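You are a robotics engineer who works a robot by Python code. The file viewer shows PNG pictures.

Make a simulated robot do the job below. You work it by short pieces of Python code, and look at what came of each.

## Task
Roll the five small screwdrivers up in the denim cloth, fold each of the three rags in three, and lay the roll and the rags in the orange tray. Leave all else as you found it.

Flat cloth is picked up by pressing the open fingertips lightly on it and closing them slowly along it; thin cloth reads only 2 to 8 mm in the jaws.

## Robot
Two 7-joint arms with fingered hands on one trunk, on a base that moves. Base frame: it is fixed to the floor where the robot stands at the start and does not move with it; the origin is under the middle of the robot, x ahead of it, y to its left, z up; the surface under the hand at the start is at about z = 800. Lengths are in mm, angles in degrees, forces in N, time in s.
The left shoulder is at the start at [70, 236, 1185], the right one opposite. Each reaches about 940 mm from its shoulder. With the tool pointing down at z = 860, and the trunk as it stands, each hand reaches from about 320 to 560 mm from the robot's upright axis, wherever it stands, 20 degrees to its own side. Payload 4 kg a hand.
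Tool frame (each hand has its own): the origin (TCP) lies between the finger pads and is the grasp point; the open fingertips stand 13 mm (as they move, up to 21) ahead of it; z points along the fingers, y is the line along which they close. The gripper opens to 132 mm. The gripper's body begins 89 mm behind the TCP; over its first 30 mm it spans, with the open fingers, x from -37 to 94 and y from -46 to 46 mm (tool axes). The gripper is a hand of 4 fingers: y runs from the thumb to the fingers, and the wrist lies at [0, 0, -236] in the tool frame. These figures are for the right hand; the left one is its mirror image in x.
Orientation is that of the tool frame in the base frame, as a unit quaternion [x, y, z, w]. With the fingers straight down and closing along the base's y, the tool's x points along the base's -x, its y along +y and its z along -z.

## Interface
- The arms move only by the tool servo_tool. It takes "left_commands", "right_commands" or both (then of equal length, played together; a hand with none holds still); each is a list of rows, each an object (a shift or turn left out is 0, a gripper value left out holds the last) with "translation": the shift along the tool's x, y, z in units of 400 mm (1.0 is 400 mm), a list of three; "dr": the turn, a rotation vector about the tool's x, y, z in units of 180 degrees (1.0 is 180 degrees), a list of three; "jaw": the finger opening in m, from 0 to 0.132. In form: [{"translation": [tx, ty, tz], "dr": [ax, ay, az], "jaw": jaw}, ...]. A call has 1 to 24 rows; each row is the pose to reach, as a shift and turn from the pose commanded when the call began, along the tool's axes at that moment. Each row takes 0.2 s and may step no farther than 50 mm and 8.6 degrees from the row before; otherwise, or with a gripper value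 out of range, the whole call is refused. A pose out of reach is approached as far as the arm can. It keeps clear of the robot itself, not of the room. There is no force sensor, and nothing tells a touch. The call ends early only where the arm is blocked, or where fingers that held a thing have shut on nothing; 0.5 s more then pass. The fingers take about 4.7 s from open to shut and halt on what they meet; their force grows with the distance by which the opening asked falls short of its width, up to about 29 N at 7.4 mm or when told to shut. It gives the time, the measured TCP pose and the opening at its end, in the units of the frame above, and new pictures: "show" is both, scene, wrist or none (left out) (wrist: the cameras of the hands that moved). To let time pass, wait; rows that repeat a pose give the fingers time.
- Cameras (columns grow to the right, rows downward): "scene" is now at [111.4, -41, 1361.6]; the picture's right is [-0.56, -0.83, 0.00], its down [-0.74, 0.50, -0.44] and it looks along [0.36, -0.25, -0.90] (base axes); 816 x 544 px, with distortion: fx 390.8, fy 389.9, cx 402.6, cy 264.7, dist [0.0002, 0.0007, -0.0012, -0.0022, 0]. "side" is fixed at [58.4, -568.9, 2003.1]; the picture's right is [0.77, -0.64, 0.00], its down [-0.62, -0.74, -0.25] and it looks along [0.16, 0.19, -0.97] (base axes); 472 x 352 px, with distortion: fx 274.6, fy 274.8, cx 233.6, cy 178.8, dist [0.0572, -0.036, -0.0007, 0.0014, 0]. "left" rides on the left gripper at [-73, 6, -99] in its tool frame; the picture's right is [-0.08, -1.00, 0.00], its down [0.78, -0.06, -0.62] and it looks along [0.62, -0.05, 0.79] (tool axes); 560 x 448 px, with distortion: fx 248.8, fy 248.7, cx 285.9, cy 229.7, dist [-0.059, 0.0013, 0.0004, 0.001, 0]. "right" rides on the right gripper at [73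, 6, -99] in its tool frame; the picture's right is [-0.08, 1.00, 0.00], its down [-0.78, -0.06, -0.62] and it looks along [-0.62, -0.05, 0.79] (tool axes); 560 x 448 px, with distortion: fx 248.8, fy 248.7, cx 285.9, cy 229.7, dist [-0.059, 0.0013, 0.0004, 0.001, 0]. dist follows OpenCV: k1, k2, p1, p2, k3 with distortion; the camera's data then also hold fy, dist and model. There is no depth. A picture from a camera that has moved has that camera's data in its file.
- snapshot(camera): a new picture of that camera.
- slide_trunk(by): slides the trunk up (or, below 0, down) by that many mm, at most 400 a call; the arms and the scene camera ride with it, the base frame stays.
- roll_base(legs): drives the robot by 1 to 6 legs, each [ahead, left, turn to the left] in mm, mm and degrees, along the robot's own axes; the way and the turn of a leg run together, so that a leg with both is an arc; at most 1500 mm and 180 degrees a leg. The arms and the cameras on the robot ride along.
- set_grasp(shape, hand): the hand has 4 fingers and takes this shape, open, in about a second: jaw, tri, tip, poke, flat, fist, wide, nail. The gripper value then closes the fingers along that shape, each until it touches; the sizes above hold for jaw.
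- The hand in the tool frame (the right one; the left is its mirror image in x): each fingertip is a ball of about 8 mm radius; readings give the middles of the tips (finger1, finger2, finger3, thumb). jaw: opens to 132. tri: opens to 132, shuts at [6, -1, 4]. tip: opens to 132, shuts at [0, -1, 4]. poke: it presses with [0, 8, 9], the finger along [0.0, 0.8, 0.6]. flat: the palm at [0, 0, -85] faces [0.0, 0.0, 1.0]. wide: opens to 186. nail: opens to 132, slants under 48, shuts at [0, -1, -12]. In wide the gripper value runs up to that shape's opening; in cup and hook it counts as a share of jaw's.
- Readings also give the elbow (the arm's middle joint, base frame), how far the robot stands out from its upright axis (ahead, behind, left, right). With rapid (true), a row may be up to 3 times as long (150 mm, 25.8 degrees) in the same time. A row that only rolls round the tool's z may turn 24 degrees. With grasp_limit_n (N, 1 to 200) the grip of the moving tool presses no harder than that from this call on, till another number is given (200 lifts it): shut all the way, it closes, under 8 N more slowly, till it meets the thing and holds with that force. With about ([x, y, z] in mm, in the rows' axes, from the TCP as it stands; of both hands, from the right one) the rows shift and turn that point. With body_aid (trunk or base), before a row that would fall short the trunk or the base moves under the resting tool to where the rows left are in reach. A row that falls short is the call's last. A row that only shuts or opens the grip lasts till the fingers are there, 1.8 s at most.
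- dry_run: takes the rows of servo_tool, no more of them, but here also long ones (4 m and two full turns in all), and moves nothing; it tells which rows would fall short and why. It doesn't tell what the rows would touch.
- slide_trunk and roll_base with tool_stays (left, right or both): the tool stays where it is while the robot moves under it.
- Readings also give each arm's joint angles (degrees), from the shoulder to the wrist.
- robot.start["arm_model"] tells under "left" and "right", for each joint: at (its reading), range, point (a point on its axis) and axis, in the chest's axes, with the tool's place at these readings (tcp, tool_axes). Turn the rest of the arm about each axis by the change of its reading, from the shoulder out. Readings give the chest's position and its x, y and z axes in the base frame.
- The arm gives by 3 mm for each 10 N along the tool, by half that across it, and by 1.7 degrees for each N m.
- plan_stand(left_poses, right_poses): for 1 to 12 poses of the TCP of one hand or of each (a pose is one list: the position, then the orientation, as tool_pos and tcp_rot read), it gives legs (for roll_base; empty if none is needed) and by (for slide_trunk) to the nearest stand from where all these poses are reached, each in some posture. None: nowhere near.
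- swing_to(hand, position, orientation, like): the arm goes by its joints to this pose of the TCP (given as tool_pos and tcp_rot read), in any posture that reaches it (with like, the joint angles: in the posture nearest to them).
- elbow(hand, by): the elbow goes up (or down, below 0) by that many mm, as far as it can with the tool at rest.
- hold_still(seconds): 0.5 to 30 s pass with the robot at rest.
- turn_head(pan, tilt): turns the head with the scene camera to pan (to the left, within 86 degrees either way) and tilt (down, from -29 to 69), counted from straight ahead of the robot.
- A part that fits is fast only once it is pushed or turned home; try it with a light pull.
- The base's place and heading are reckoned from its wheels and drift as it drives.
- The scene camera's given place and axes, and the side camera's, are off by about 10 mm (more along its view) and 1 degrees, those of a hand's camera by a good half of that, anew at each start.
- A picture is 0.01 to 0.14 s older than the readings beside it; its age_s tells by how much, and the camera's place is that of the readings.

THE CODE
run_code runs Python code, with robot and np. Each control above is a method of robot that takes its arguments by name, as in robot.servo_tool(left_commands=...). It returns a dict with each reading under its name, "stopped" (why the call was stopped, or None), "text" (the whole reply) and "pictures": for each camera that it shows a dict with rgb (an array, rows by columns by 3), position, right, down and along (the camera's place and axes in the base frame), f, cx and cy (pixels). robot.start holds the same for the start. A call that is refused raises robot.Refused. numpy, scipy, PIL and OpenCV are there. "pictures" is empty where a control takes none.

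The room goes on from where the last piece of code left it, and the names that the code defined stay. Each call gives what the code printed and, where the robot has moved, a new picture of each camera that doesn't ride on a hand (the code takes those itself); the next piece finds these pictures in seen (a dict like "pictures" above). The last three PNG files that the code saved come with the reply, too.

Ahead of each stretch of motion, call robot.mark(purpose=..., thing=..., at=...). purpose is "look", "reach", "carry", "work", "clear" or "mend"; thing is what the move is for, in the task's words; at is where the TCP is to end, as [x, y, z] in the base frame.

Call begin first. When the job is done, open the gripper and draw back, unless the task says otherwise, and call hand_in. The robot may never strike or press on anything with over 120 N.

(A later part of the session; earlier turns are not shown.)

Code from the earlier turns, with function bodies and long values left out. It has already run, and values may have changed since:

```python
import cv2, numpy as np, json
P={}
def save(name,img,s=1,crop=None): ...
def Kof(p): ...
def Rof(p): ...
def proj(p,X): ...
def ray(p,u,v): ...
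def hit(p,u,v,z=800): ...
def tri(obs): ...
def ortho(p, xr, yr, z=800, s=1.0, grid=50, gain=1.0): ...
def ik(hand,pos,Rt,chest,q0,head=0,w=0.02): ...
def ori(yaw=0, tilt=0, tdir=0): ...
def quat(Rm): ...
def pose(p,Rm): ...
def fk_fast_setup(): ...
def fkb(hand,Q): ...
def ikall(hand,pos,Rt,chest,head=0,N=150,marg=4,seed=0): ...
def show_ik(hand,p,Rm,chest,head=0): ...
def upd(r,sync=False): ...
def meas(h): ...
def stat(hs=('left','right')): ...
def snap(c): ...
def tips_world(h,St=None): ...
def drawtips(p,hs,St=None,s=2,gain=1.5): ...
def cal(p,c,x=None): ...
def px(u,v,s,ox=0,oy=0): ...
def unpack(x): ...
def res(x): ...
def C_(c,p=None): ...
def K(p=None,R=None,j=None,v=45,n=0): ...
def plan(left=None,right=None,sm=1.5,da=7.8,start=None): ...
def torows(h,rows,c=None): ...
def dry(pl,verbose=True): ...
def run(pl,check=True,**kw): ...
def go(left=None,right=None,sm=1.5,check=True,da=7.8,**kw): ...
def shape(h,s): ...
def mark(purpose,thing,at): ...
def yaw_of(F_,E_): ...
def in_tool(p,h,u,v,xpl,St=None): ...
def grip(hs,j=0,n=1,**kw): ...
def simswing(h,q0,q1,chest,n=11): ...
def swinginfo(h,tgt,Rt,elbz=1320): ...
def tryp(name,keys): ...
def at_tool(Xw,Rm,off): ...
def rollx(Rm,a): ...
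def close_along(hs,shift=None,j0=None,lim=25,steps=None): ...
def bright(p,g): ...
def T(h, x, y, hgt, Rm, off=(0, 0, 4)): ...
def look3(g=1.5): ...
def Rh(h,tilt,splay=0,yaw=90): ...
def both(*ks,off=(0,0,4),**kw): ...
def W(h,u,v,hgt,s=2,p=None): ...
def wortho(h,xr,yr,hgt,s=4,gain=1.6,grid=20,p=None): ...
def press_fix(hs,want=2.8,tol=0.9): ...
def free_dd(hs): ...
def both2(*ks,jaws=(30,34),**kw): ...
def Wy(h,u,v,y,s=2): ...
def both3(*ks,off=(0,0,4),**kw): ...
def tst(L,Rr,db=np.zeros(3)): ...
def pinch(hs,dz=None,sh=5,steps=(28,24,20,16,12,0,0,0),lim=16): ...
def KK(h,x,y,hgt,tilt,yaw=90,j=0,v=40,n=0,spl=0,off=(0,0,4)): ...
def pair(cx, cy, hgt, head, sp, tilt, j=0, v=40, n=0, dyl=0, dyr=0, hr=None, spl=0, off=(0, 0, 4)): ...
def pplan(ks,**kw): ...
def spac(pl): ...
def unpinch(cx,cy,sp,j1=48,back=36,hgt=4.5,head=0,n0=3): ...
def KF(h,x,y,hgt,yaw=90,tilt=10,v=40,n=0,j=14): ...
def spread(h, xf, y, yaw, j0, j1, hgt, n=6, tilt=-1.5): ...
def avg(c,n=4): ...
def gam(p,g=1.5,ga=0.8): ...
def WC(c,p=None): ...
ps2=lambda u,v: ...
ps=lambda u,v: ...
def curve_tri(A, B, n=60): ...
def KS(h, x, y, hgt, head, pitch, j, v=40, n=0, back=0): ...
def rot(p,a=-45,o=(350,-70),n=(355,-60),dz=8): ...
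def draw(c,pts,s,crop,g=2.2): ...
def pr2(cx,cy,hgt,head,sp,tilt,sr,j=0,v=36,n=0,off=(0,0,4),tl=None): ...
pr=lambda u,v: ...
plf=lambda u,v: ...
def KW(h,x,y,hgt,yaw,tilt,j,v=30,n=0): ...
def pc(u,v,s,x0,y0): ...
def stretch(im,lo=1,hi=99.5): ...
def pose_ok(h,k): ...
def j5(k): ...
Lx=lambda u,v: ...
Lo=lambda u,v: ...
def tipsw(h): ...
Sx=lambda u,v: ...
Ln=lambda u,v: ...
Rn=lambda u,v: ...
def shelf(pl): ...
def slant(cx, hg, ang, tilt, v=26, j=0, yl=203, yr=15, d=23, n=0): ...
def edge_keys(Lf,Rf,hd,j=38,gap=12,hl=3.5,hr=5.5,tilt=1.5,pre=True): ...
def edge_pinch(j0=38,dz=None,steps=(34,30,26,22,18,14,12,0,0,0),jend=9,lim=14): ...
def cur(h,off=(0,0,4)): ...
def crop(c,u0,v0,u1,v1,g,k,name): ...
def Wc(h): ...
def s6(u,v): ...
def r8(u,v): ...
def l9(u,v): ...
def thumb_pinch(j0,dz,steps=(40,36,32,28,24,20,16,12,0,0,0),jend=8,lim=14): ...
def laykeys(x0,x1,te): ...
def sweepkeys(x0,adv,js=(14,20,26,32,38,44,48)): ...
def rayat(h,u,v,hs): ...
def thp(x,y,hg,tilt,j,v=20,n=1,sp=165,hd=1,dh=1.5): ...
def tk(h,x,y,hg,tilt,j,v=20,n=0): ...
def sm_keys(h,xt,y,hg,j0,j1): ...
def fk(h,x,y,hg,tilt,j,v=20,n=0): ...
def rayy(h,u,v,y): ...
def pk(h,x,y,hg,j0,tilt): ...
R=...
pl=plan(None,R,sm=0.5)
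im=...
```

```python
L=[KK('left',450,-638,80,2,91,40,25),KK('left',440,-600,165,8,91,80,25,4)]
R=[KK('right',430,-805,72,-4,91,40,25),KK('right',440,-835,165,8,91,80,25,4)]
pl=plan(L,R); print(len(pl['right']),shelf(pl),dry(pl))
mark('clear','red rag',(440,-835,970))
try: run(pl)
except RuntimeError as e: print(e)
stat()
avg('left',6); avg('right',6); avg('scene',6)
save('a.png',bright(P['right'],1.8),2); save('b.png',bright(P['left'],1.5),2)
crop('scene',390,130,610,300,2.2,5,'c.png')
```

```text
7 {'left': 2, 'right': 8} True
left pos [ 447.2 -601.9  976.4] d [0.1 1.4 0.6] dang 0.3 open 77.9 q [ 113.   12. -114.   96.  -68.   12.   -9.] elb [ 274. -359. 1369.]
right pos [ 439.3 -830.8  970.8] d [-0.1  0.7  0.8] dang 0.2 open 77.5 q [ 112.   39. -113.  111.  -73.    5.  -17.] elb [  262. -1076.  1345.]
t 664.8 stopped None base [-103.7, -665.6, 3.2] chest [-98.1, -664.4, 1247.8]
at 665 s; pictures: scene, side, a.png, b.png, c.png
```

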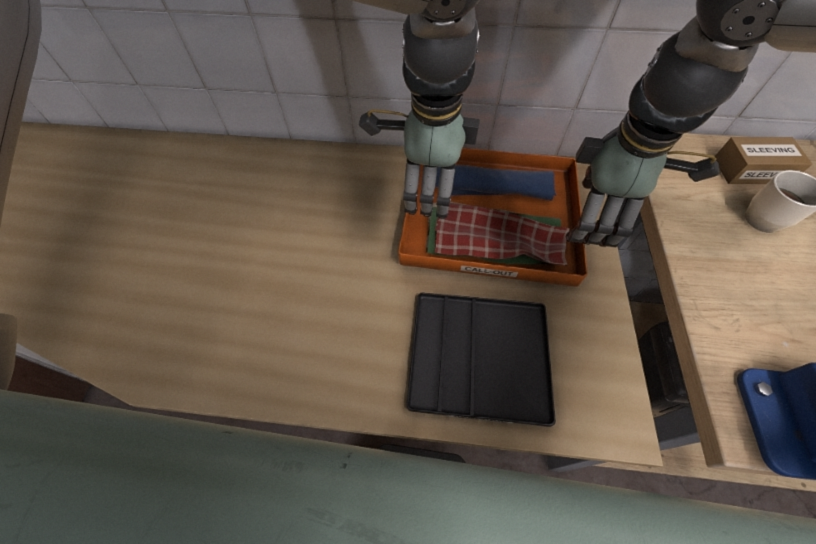

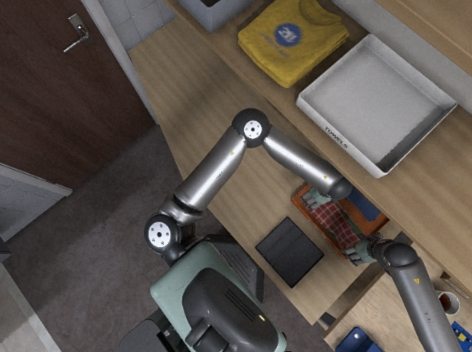

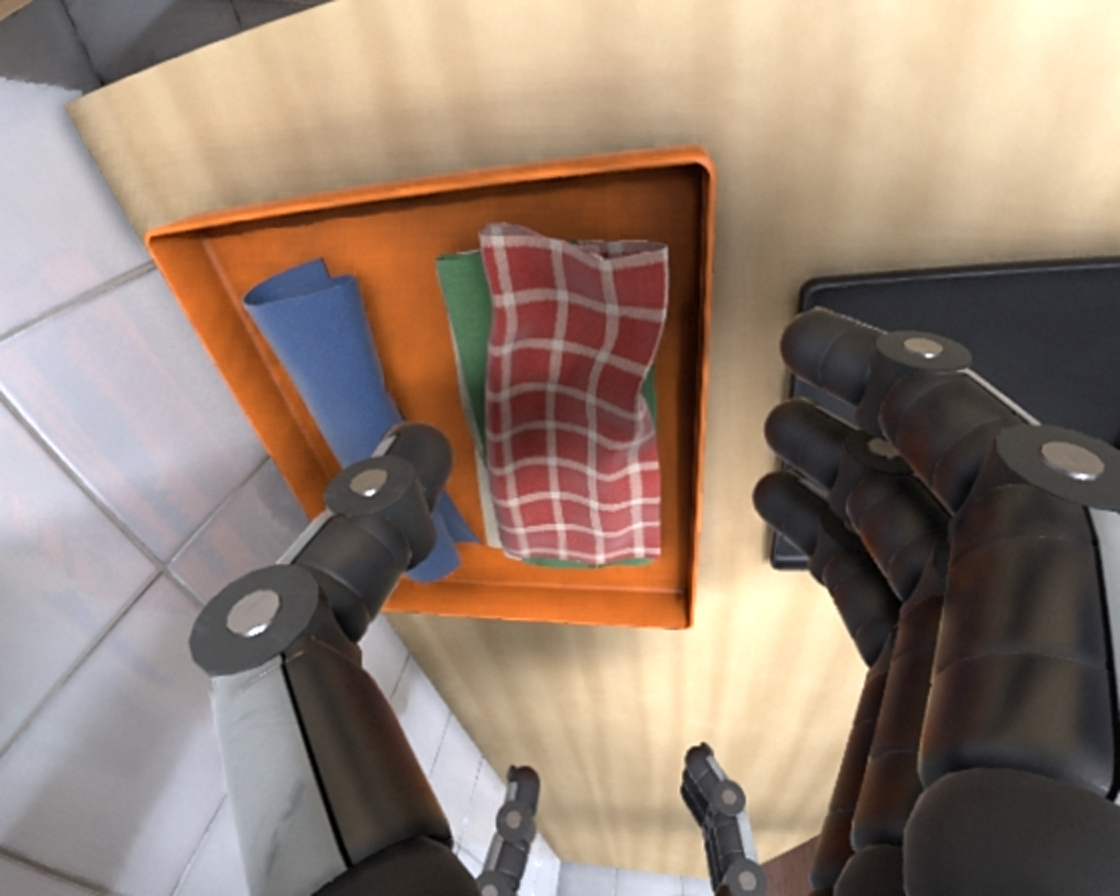

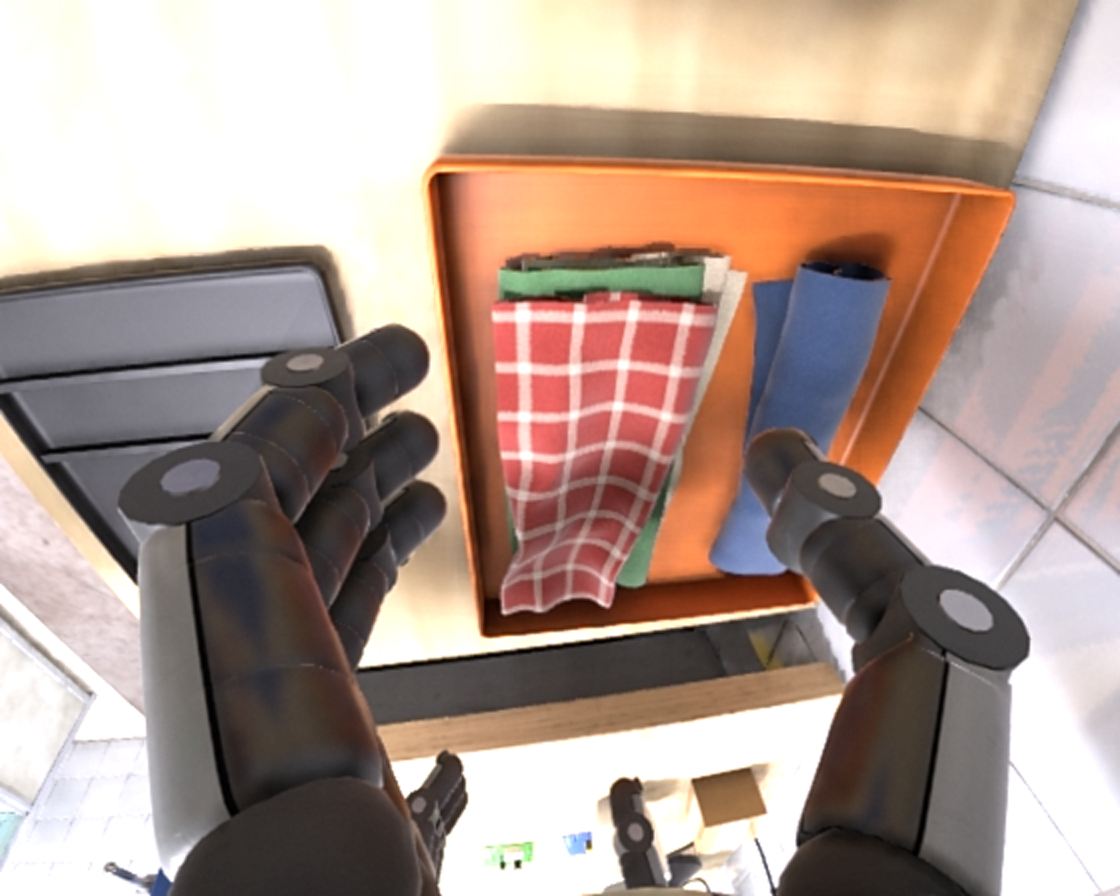

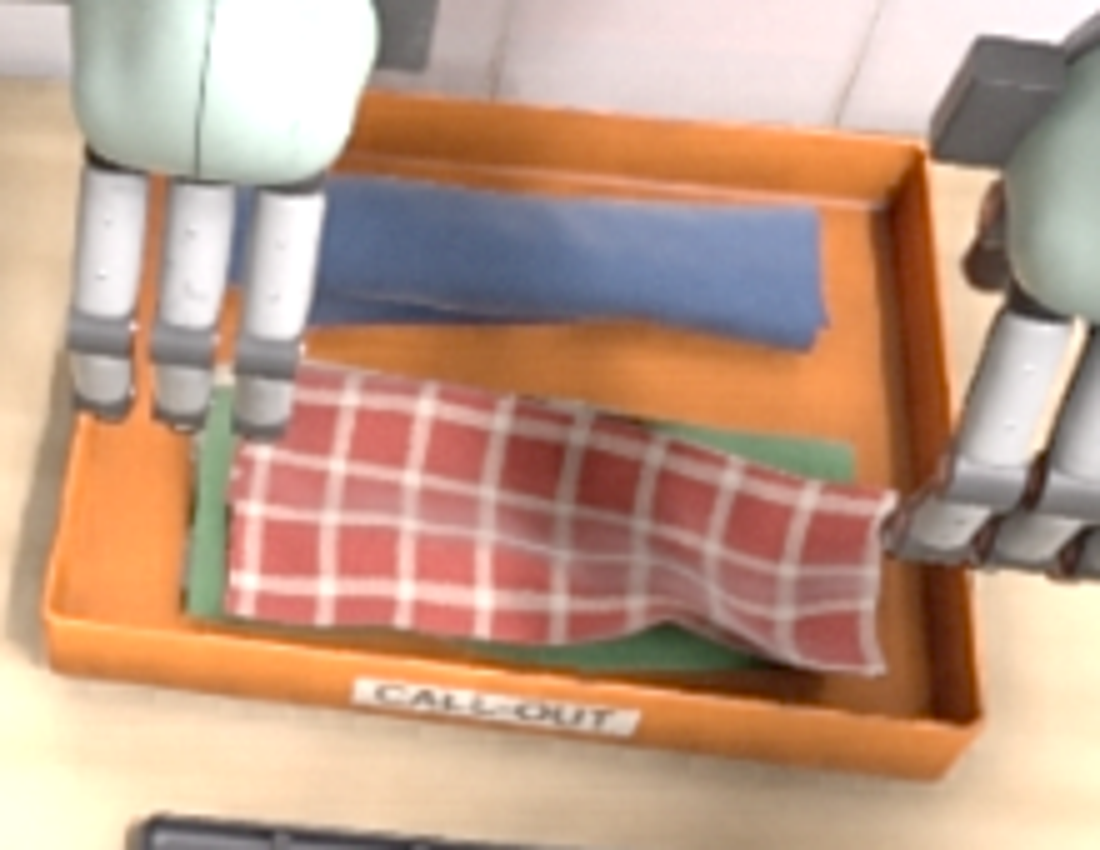

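```python
crop('right',205,100,365,300,2.0,6,'a.png')
crop('left',230,115,390,320,1.6,6,'b.png')
im=np.vstack([wortho('left',(390,570),(-890,-560),28,s=4,gain=1.6),wortho('right',(390,570),(-890,-560),28,s=4,gain=2.0)])
save('c.png',im)
```

```text
at 665 s; pictures: a.png, b.png, c.png
```

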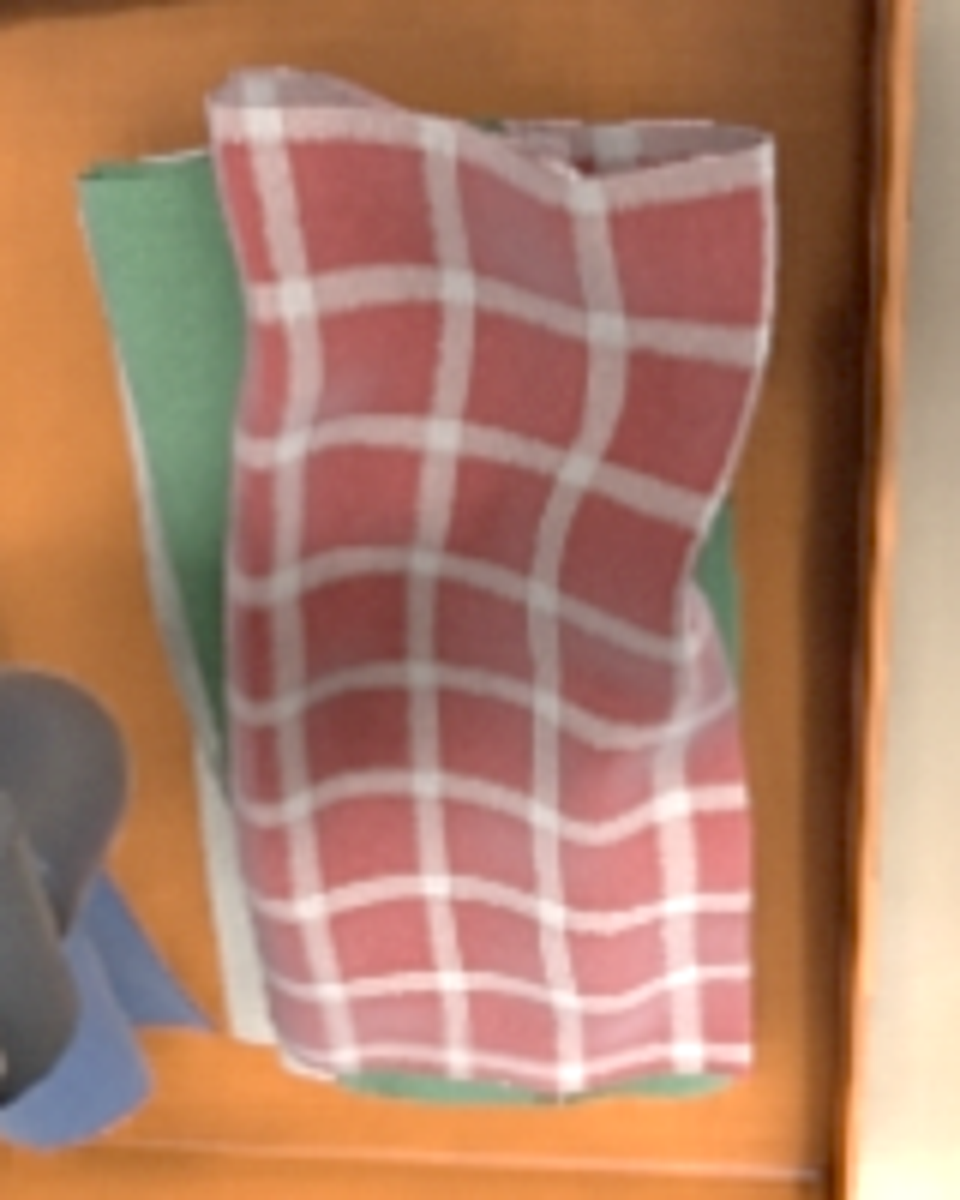

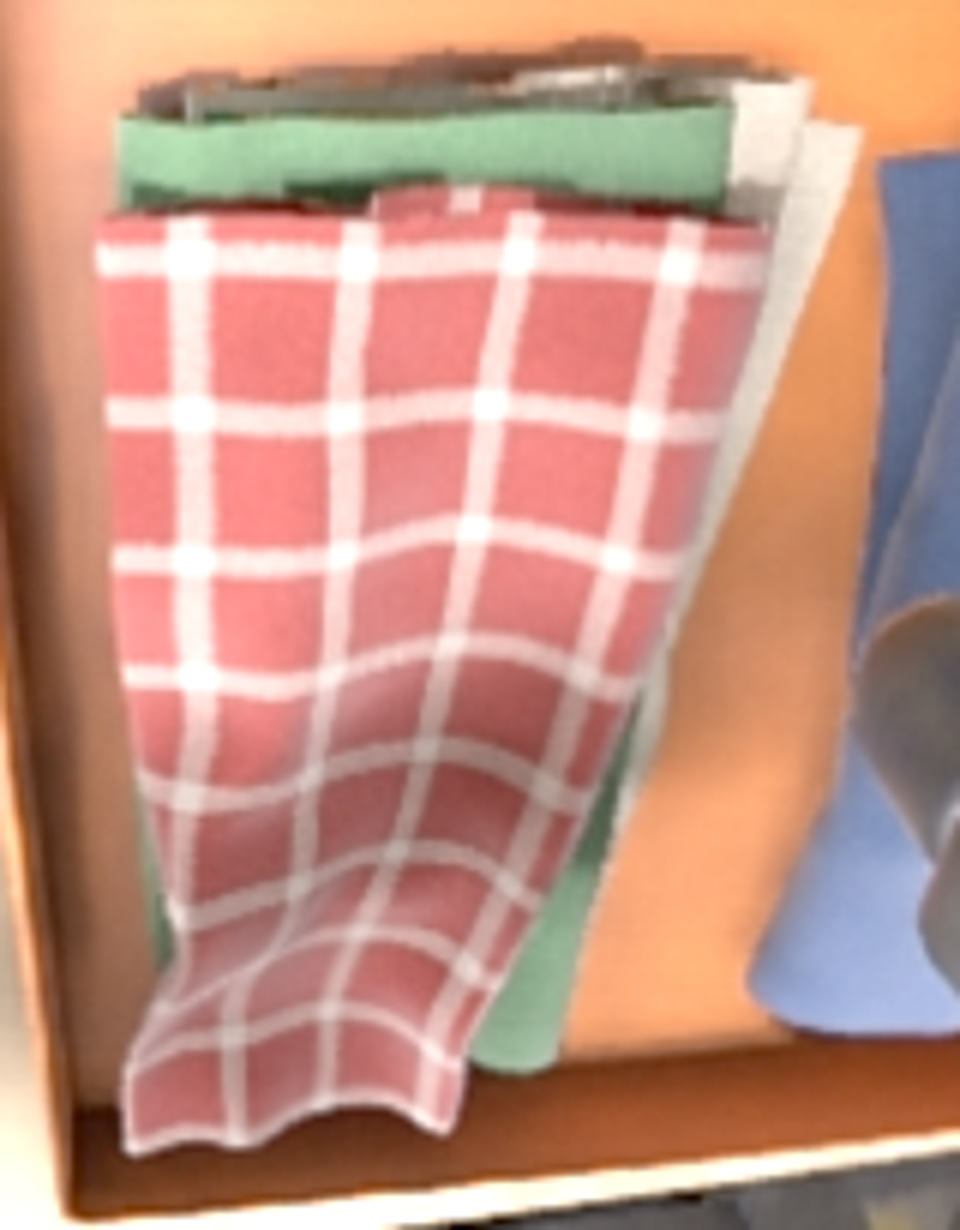

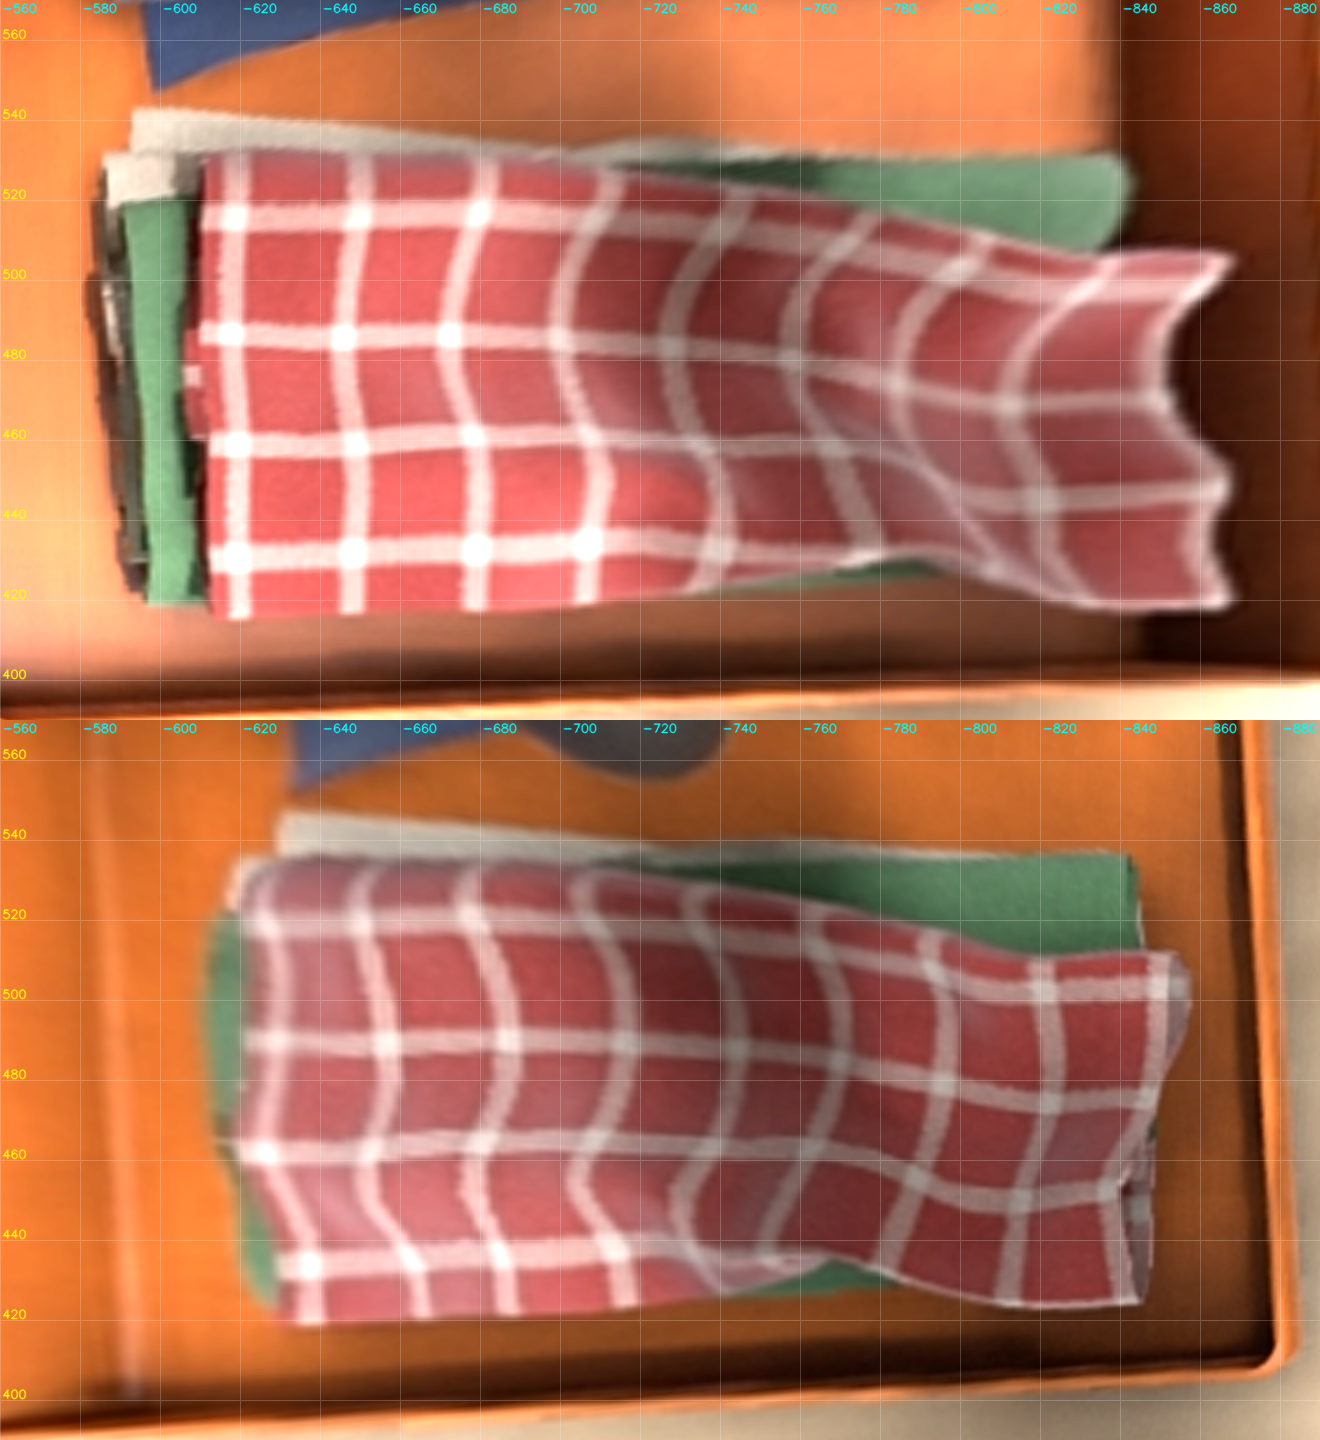

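```python
h='right'; xf,y=440,-790
ks=[fk(h,428,y-4,72,6,30,14,8),fk(h,431,y,50,6,26,11,0),fk(h,xf,y,21.5,7,26,9,0),fk(h,xf,y,21.5,7,26,8,0.5)]
n=5
for i in range(1,n+1):
    j=26+(50-26)*i/n; ks.append(fk(h,xf,y,21.5,np.degrees(np.arcsin(5/(j+16))),j,20,1))
ks.append(fk(h,xf,y,21.5,4.3,50,20,0.6))
pl=plan(None,ks,sm=0.7); print(len(pl['right']),shelf(pl),dry(pl))
mark('work','red rag',(473,-790,830))
try: run(pl)
except RuntimeError as e: print(e)
stat(); print(tipsw('right'))
look3(1.7)
save('c.png',wortho('right',(390,590),(-890,-640),24,s=4,gain=2.0))
```

```text
21 {'right': 15} True
left pos [ 446.9 -602.   975.9] d [-0.2  1.3  0.1] dang 0.3 open 77.9 q [ 112.   12. -114.   96.  -68.   12.   -9.] elb [ 275. -360. 1371.]
right pos [ 471.8 -784.7  831.1] d [-0.7  1.2  1.1] dang 0.3 open 50.2 q [  96.   26. -119.   91.  -62.    0.  -22.] elb [  312. -1002.  1270.]
t 669.3 stopped None base [-103.7, -665.6, 3.2] chest [-97.9, -664.4, 1250.6]
[[ 440.53860265 -811.40233454  826.34972853]
 [ 439.30669161 -788.92038354  826.50553114]
 [ 439.17784755 -765.91860834  826.54720218]
 [ 507.24211207 -787.85424301  833.70358582]]
at 669 s; pictures: scene, side, a.png, b.png, c.png
```

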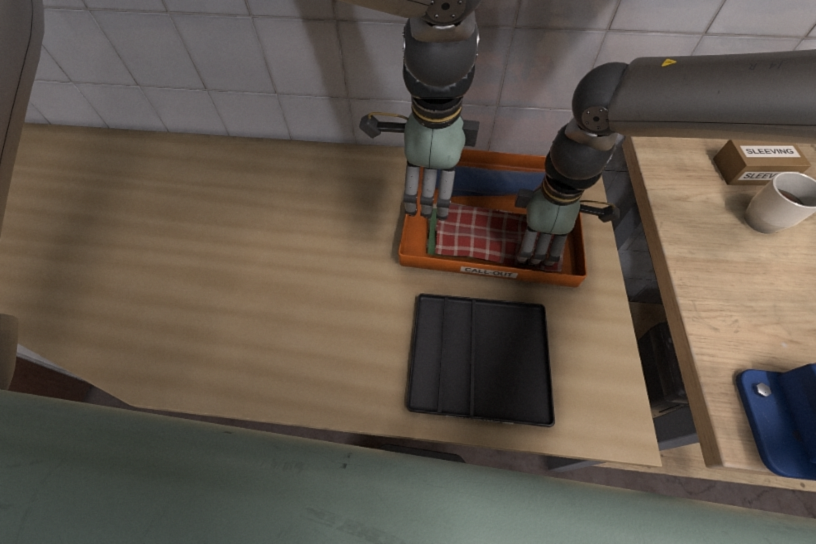

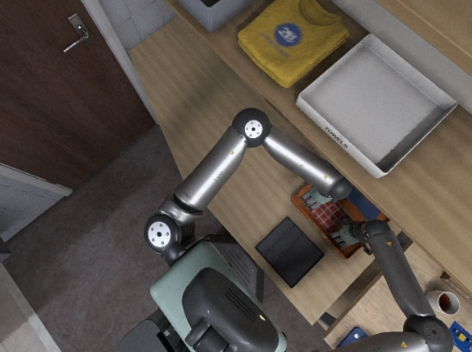

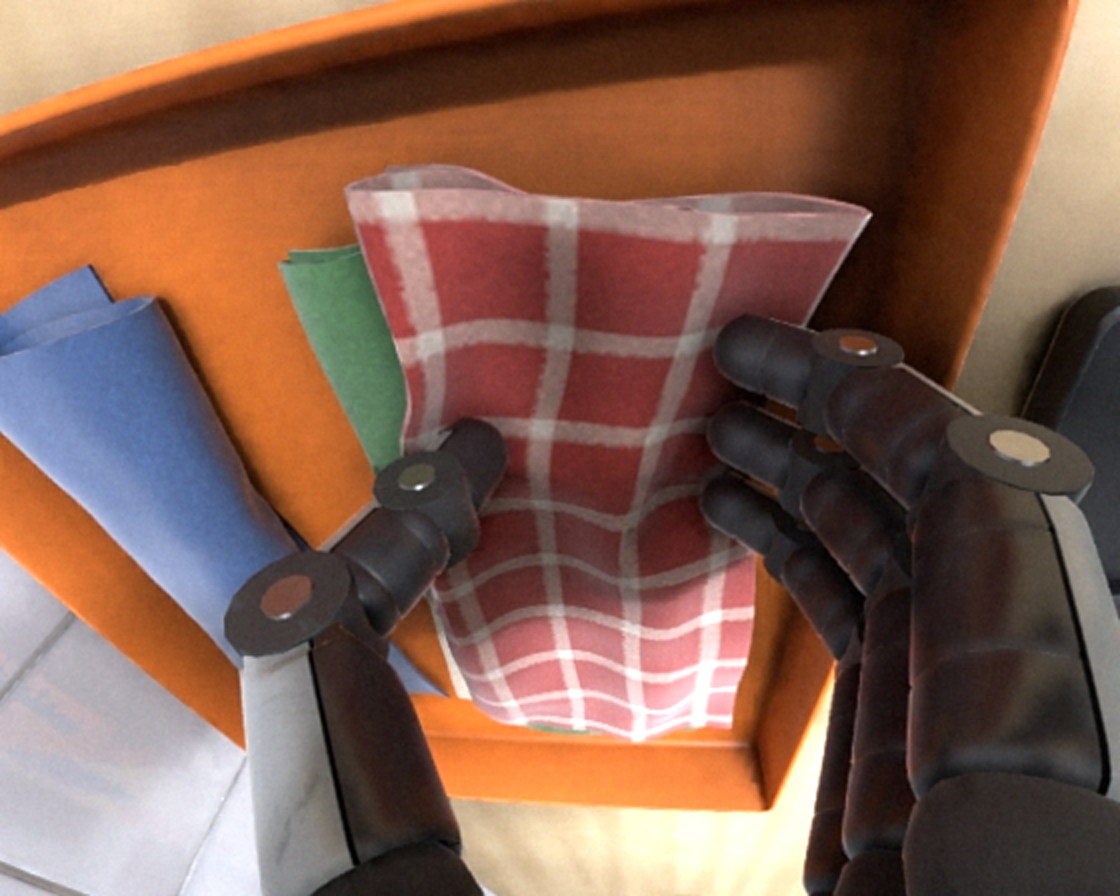

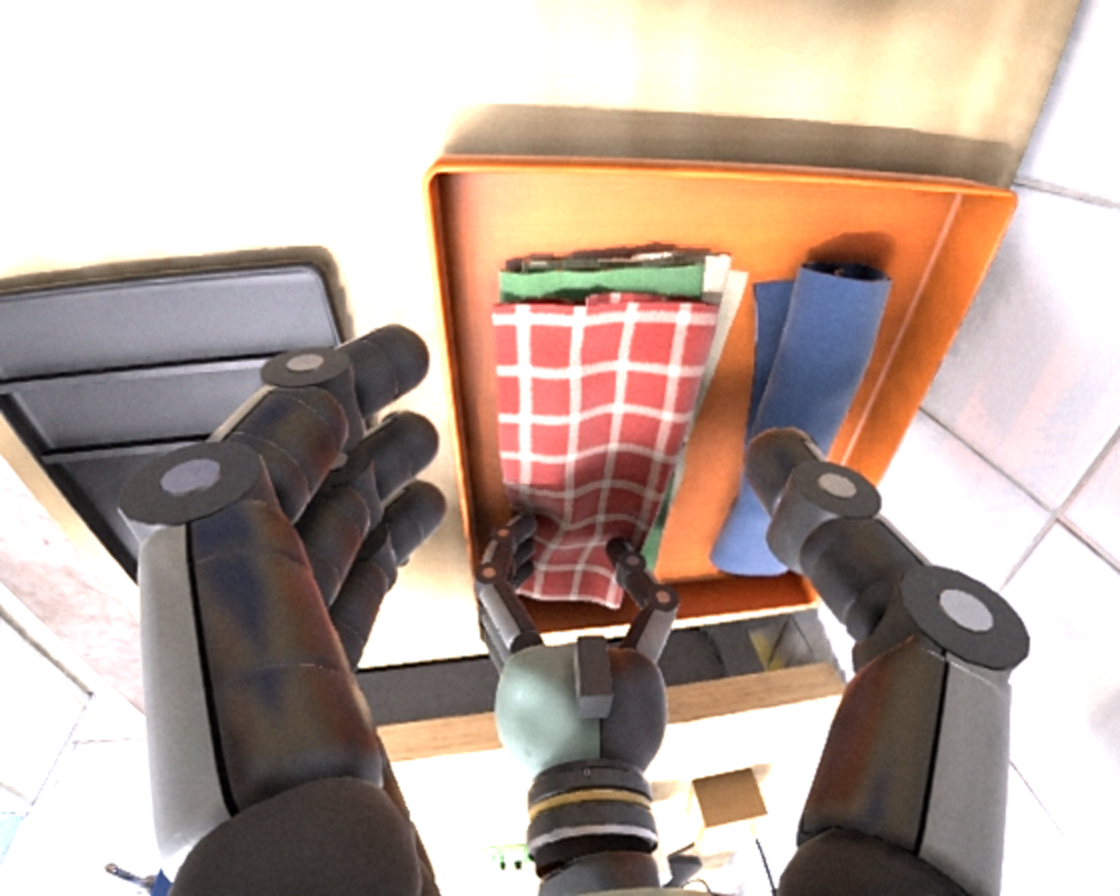

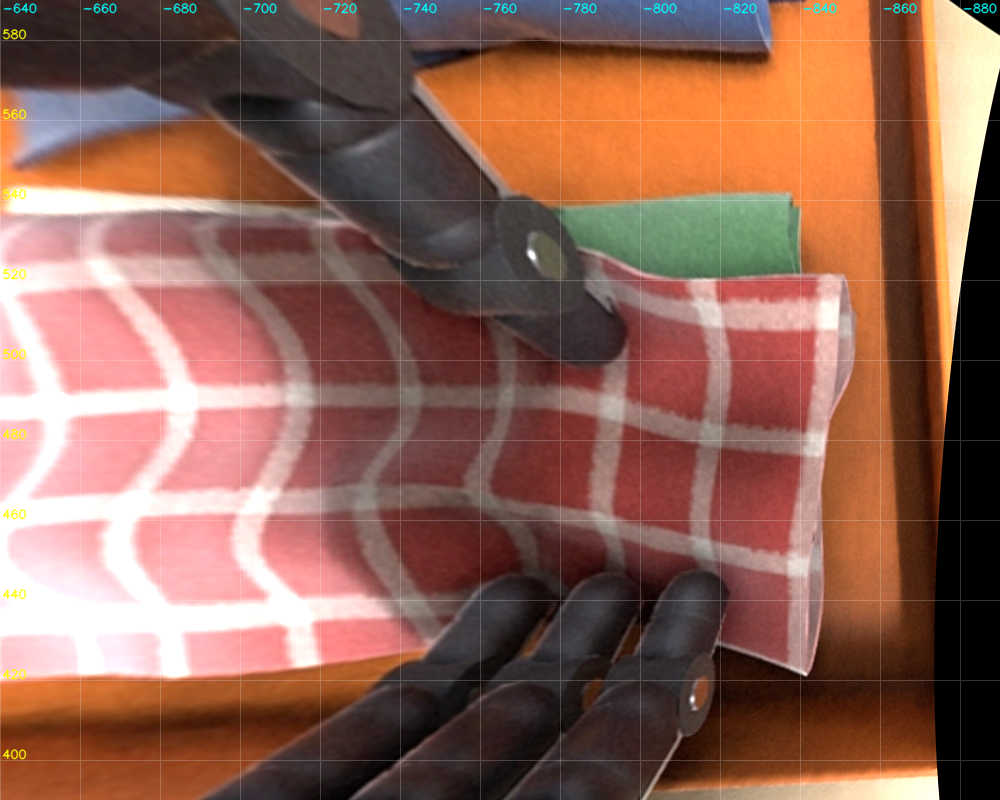

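```python
L=[KK('left',425,-596,163,10,91,90,25),KK('left',330,-560,165,14,91,120,35,5)]
R=[fk('right',439,-790,62,4.3,56,14),KK('right',335,-835,165,14,91,120,35,5)]
pl=plan(L,R); print(len(pl['right']),shelf(pl),dry(pl))
mark('clear','red rag',(335,-835,970))
try: run(pl)
except RuntimeError as e: print(e)
stat()
avg('left',6); avg('right',6); avg('scene',6)
save('a.png',bright(P['right'],1.8),2); save('b.png',bright(P['left'],1.5),2)
crop('scene',390,130,610,300,2.2,5,'c.png')
```

```text
10 {'left': 3, 'right': 42} True
left pos [ 337.1 -561.7  975.4] d [ 0.4  1.6 -0.3] dang 0.3 open 119.7 q [ 116.   23. -112.  128.  -69.   -2.   10.] elb [ 249. -299. 1384.]
right pos [ 334.2 -830.1  969.9] d [0.2 1.4 0. ] dang 0.2 open 120.5 q [ 117.   44. -115.  138.  -73.   -6.    4.] elb [  240. -1100.  1360.]
t 671.9 stopped None base [-103.7, -665.6, 3.2] chest [-98.8, -664.5, 1248.6]
at 672 s; pictures: scene, side, a.png, b.png, c.png
```

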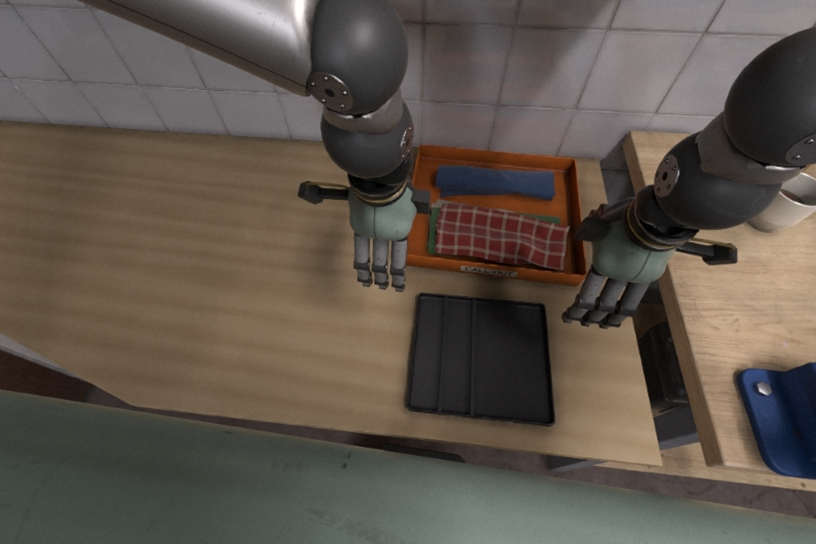

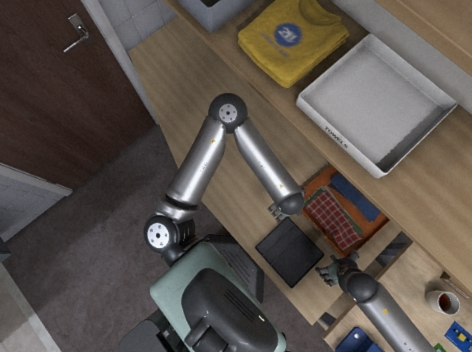

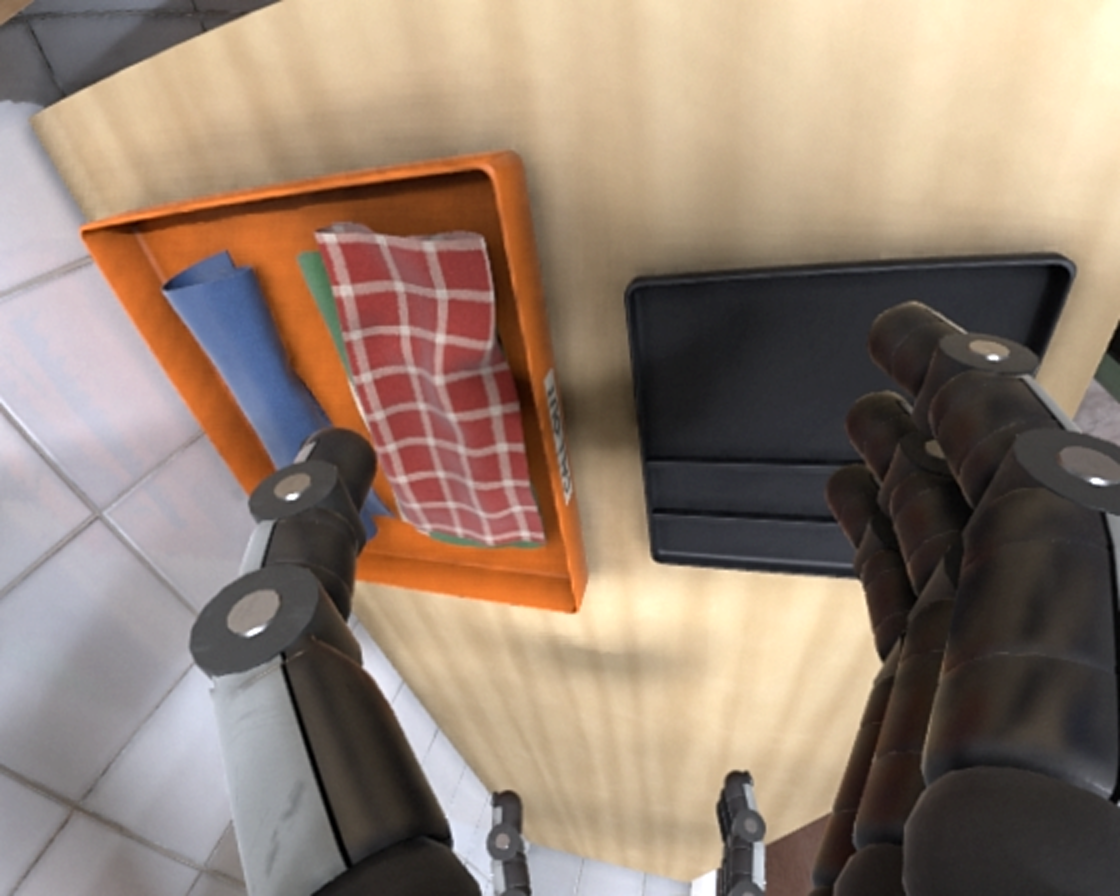

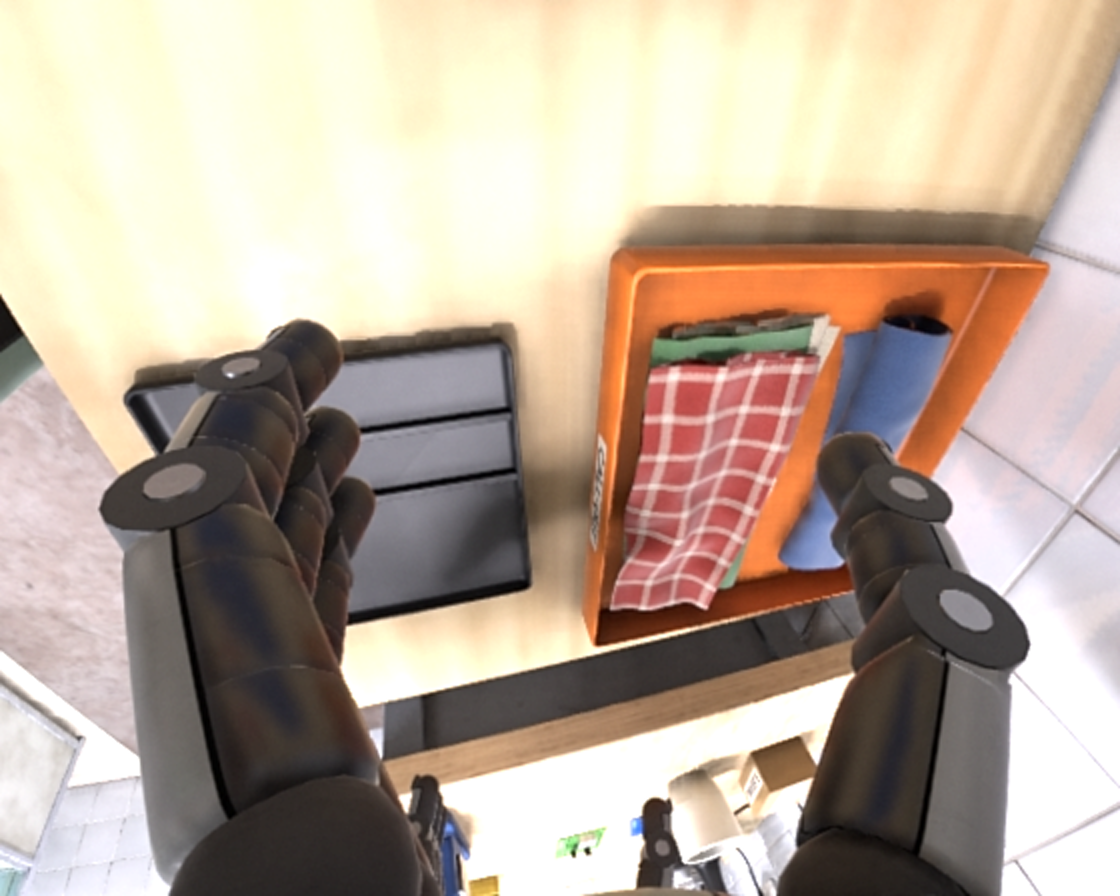

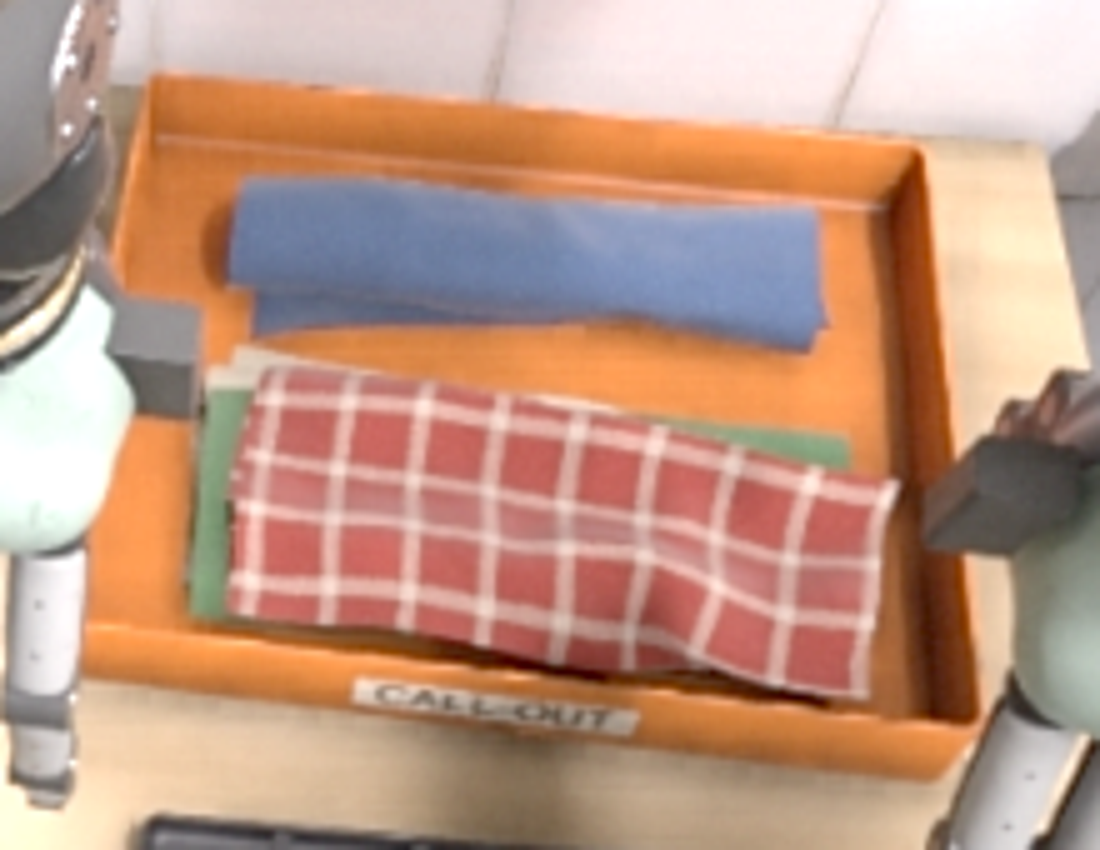

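```python
avg('side',5)
a=robot.start['pictures']['side']['rgb']; b=P['side']['rgb'] if isinstance(P['side'],dict) else P['side']
import cv2
im=np.hstack([np.asarray(a),np.asarray(b)]).astype(np.float32)
im=np.clip(im*1.5,0,255).astype(np.uint8)
save('a.png',im,2)
save('b.png',wortho('left',(380,700),(-900,-540),24,s=3,gain=1.5))
save('c.png',wortho('right',(380,700),(-900,-540),24,s=3,gain=1.9))
```

```text
at 672 s; pictures: a.png, b.png, c.png
```

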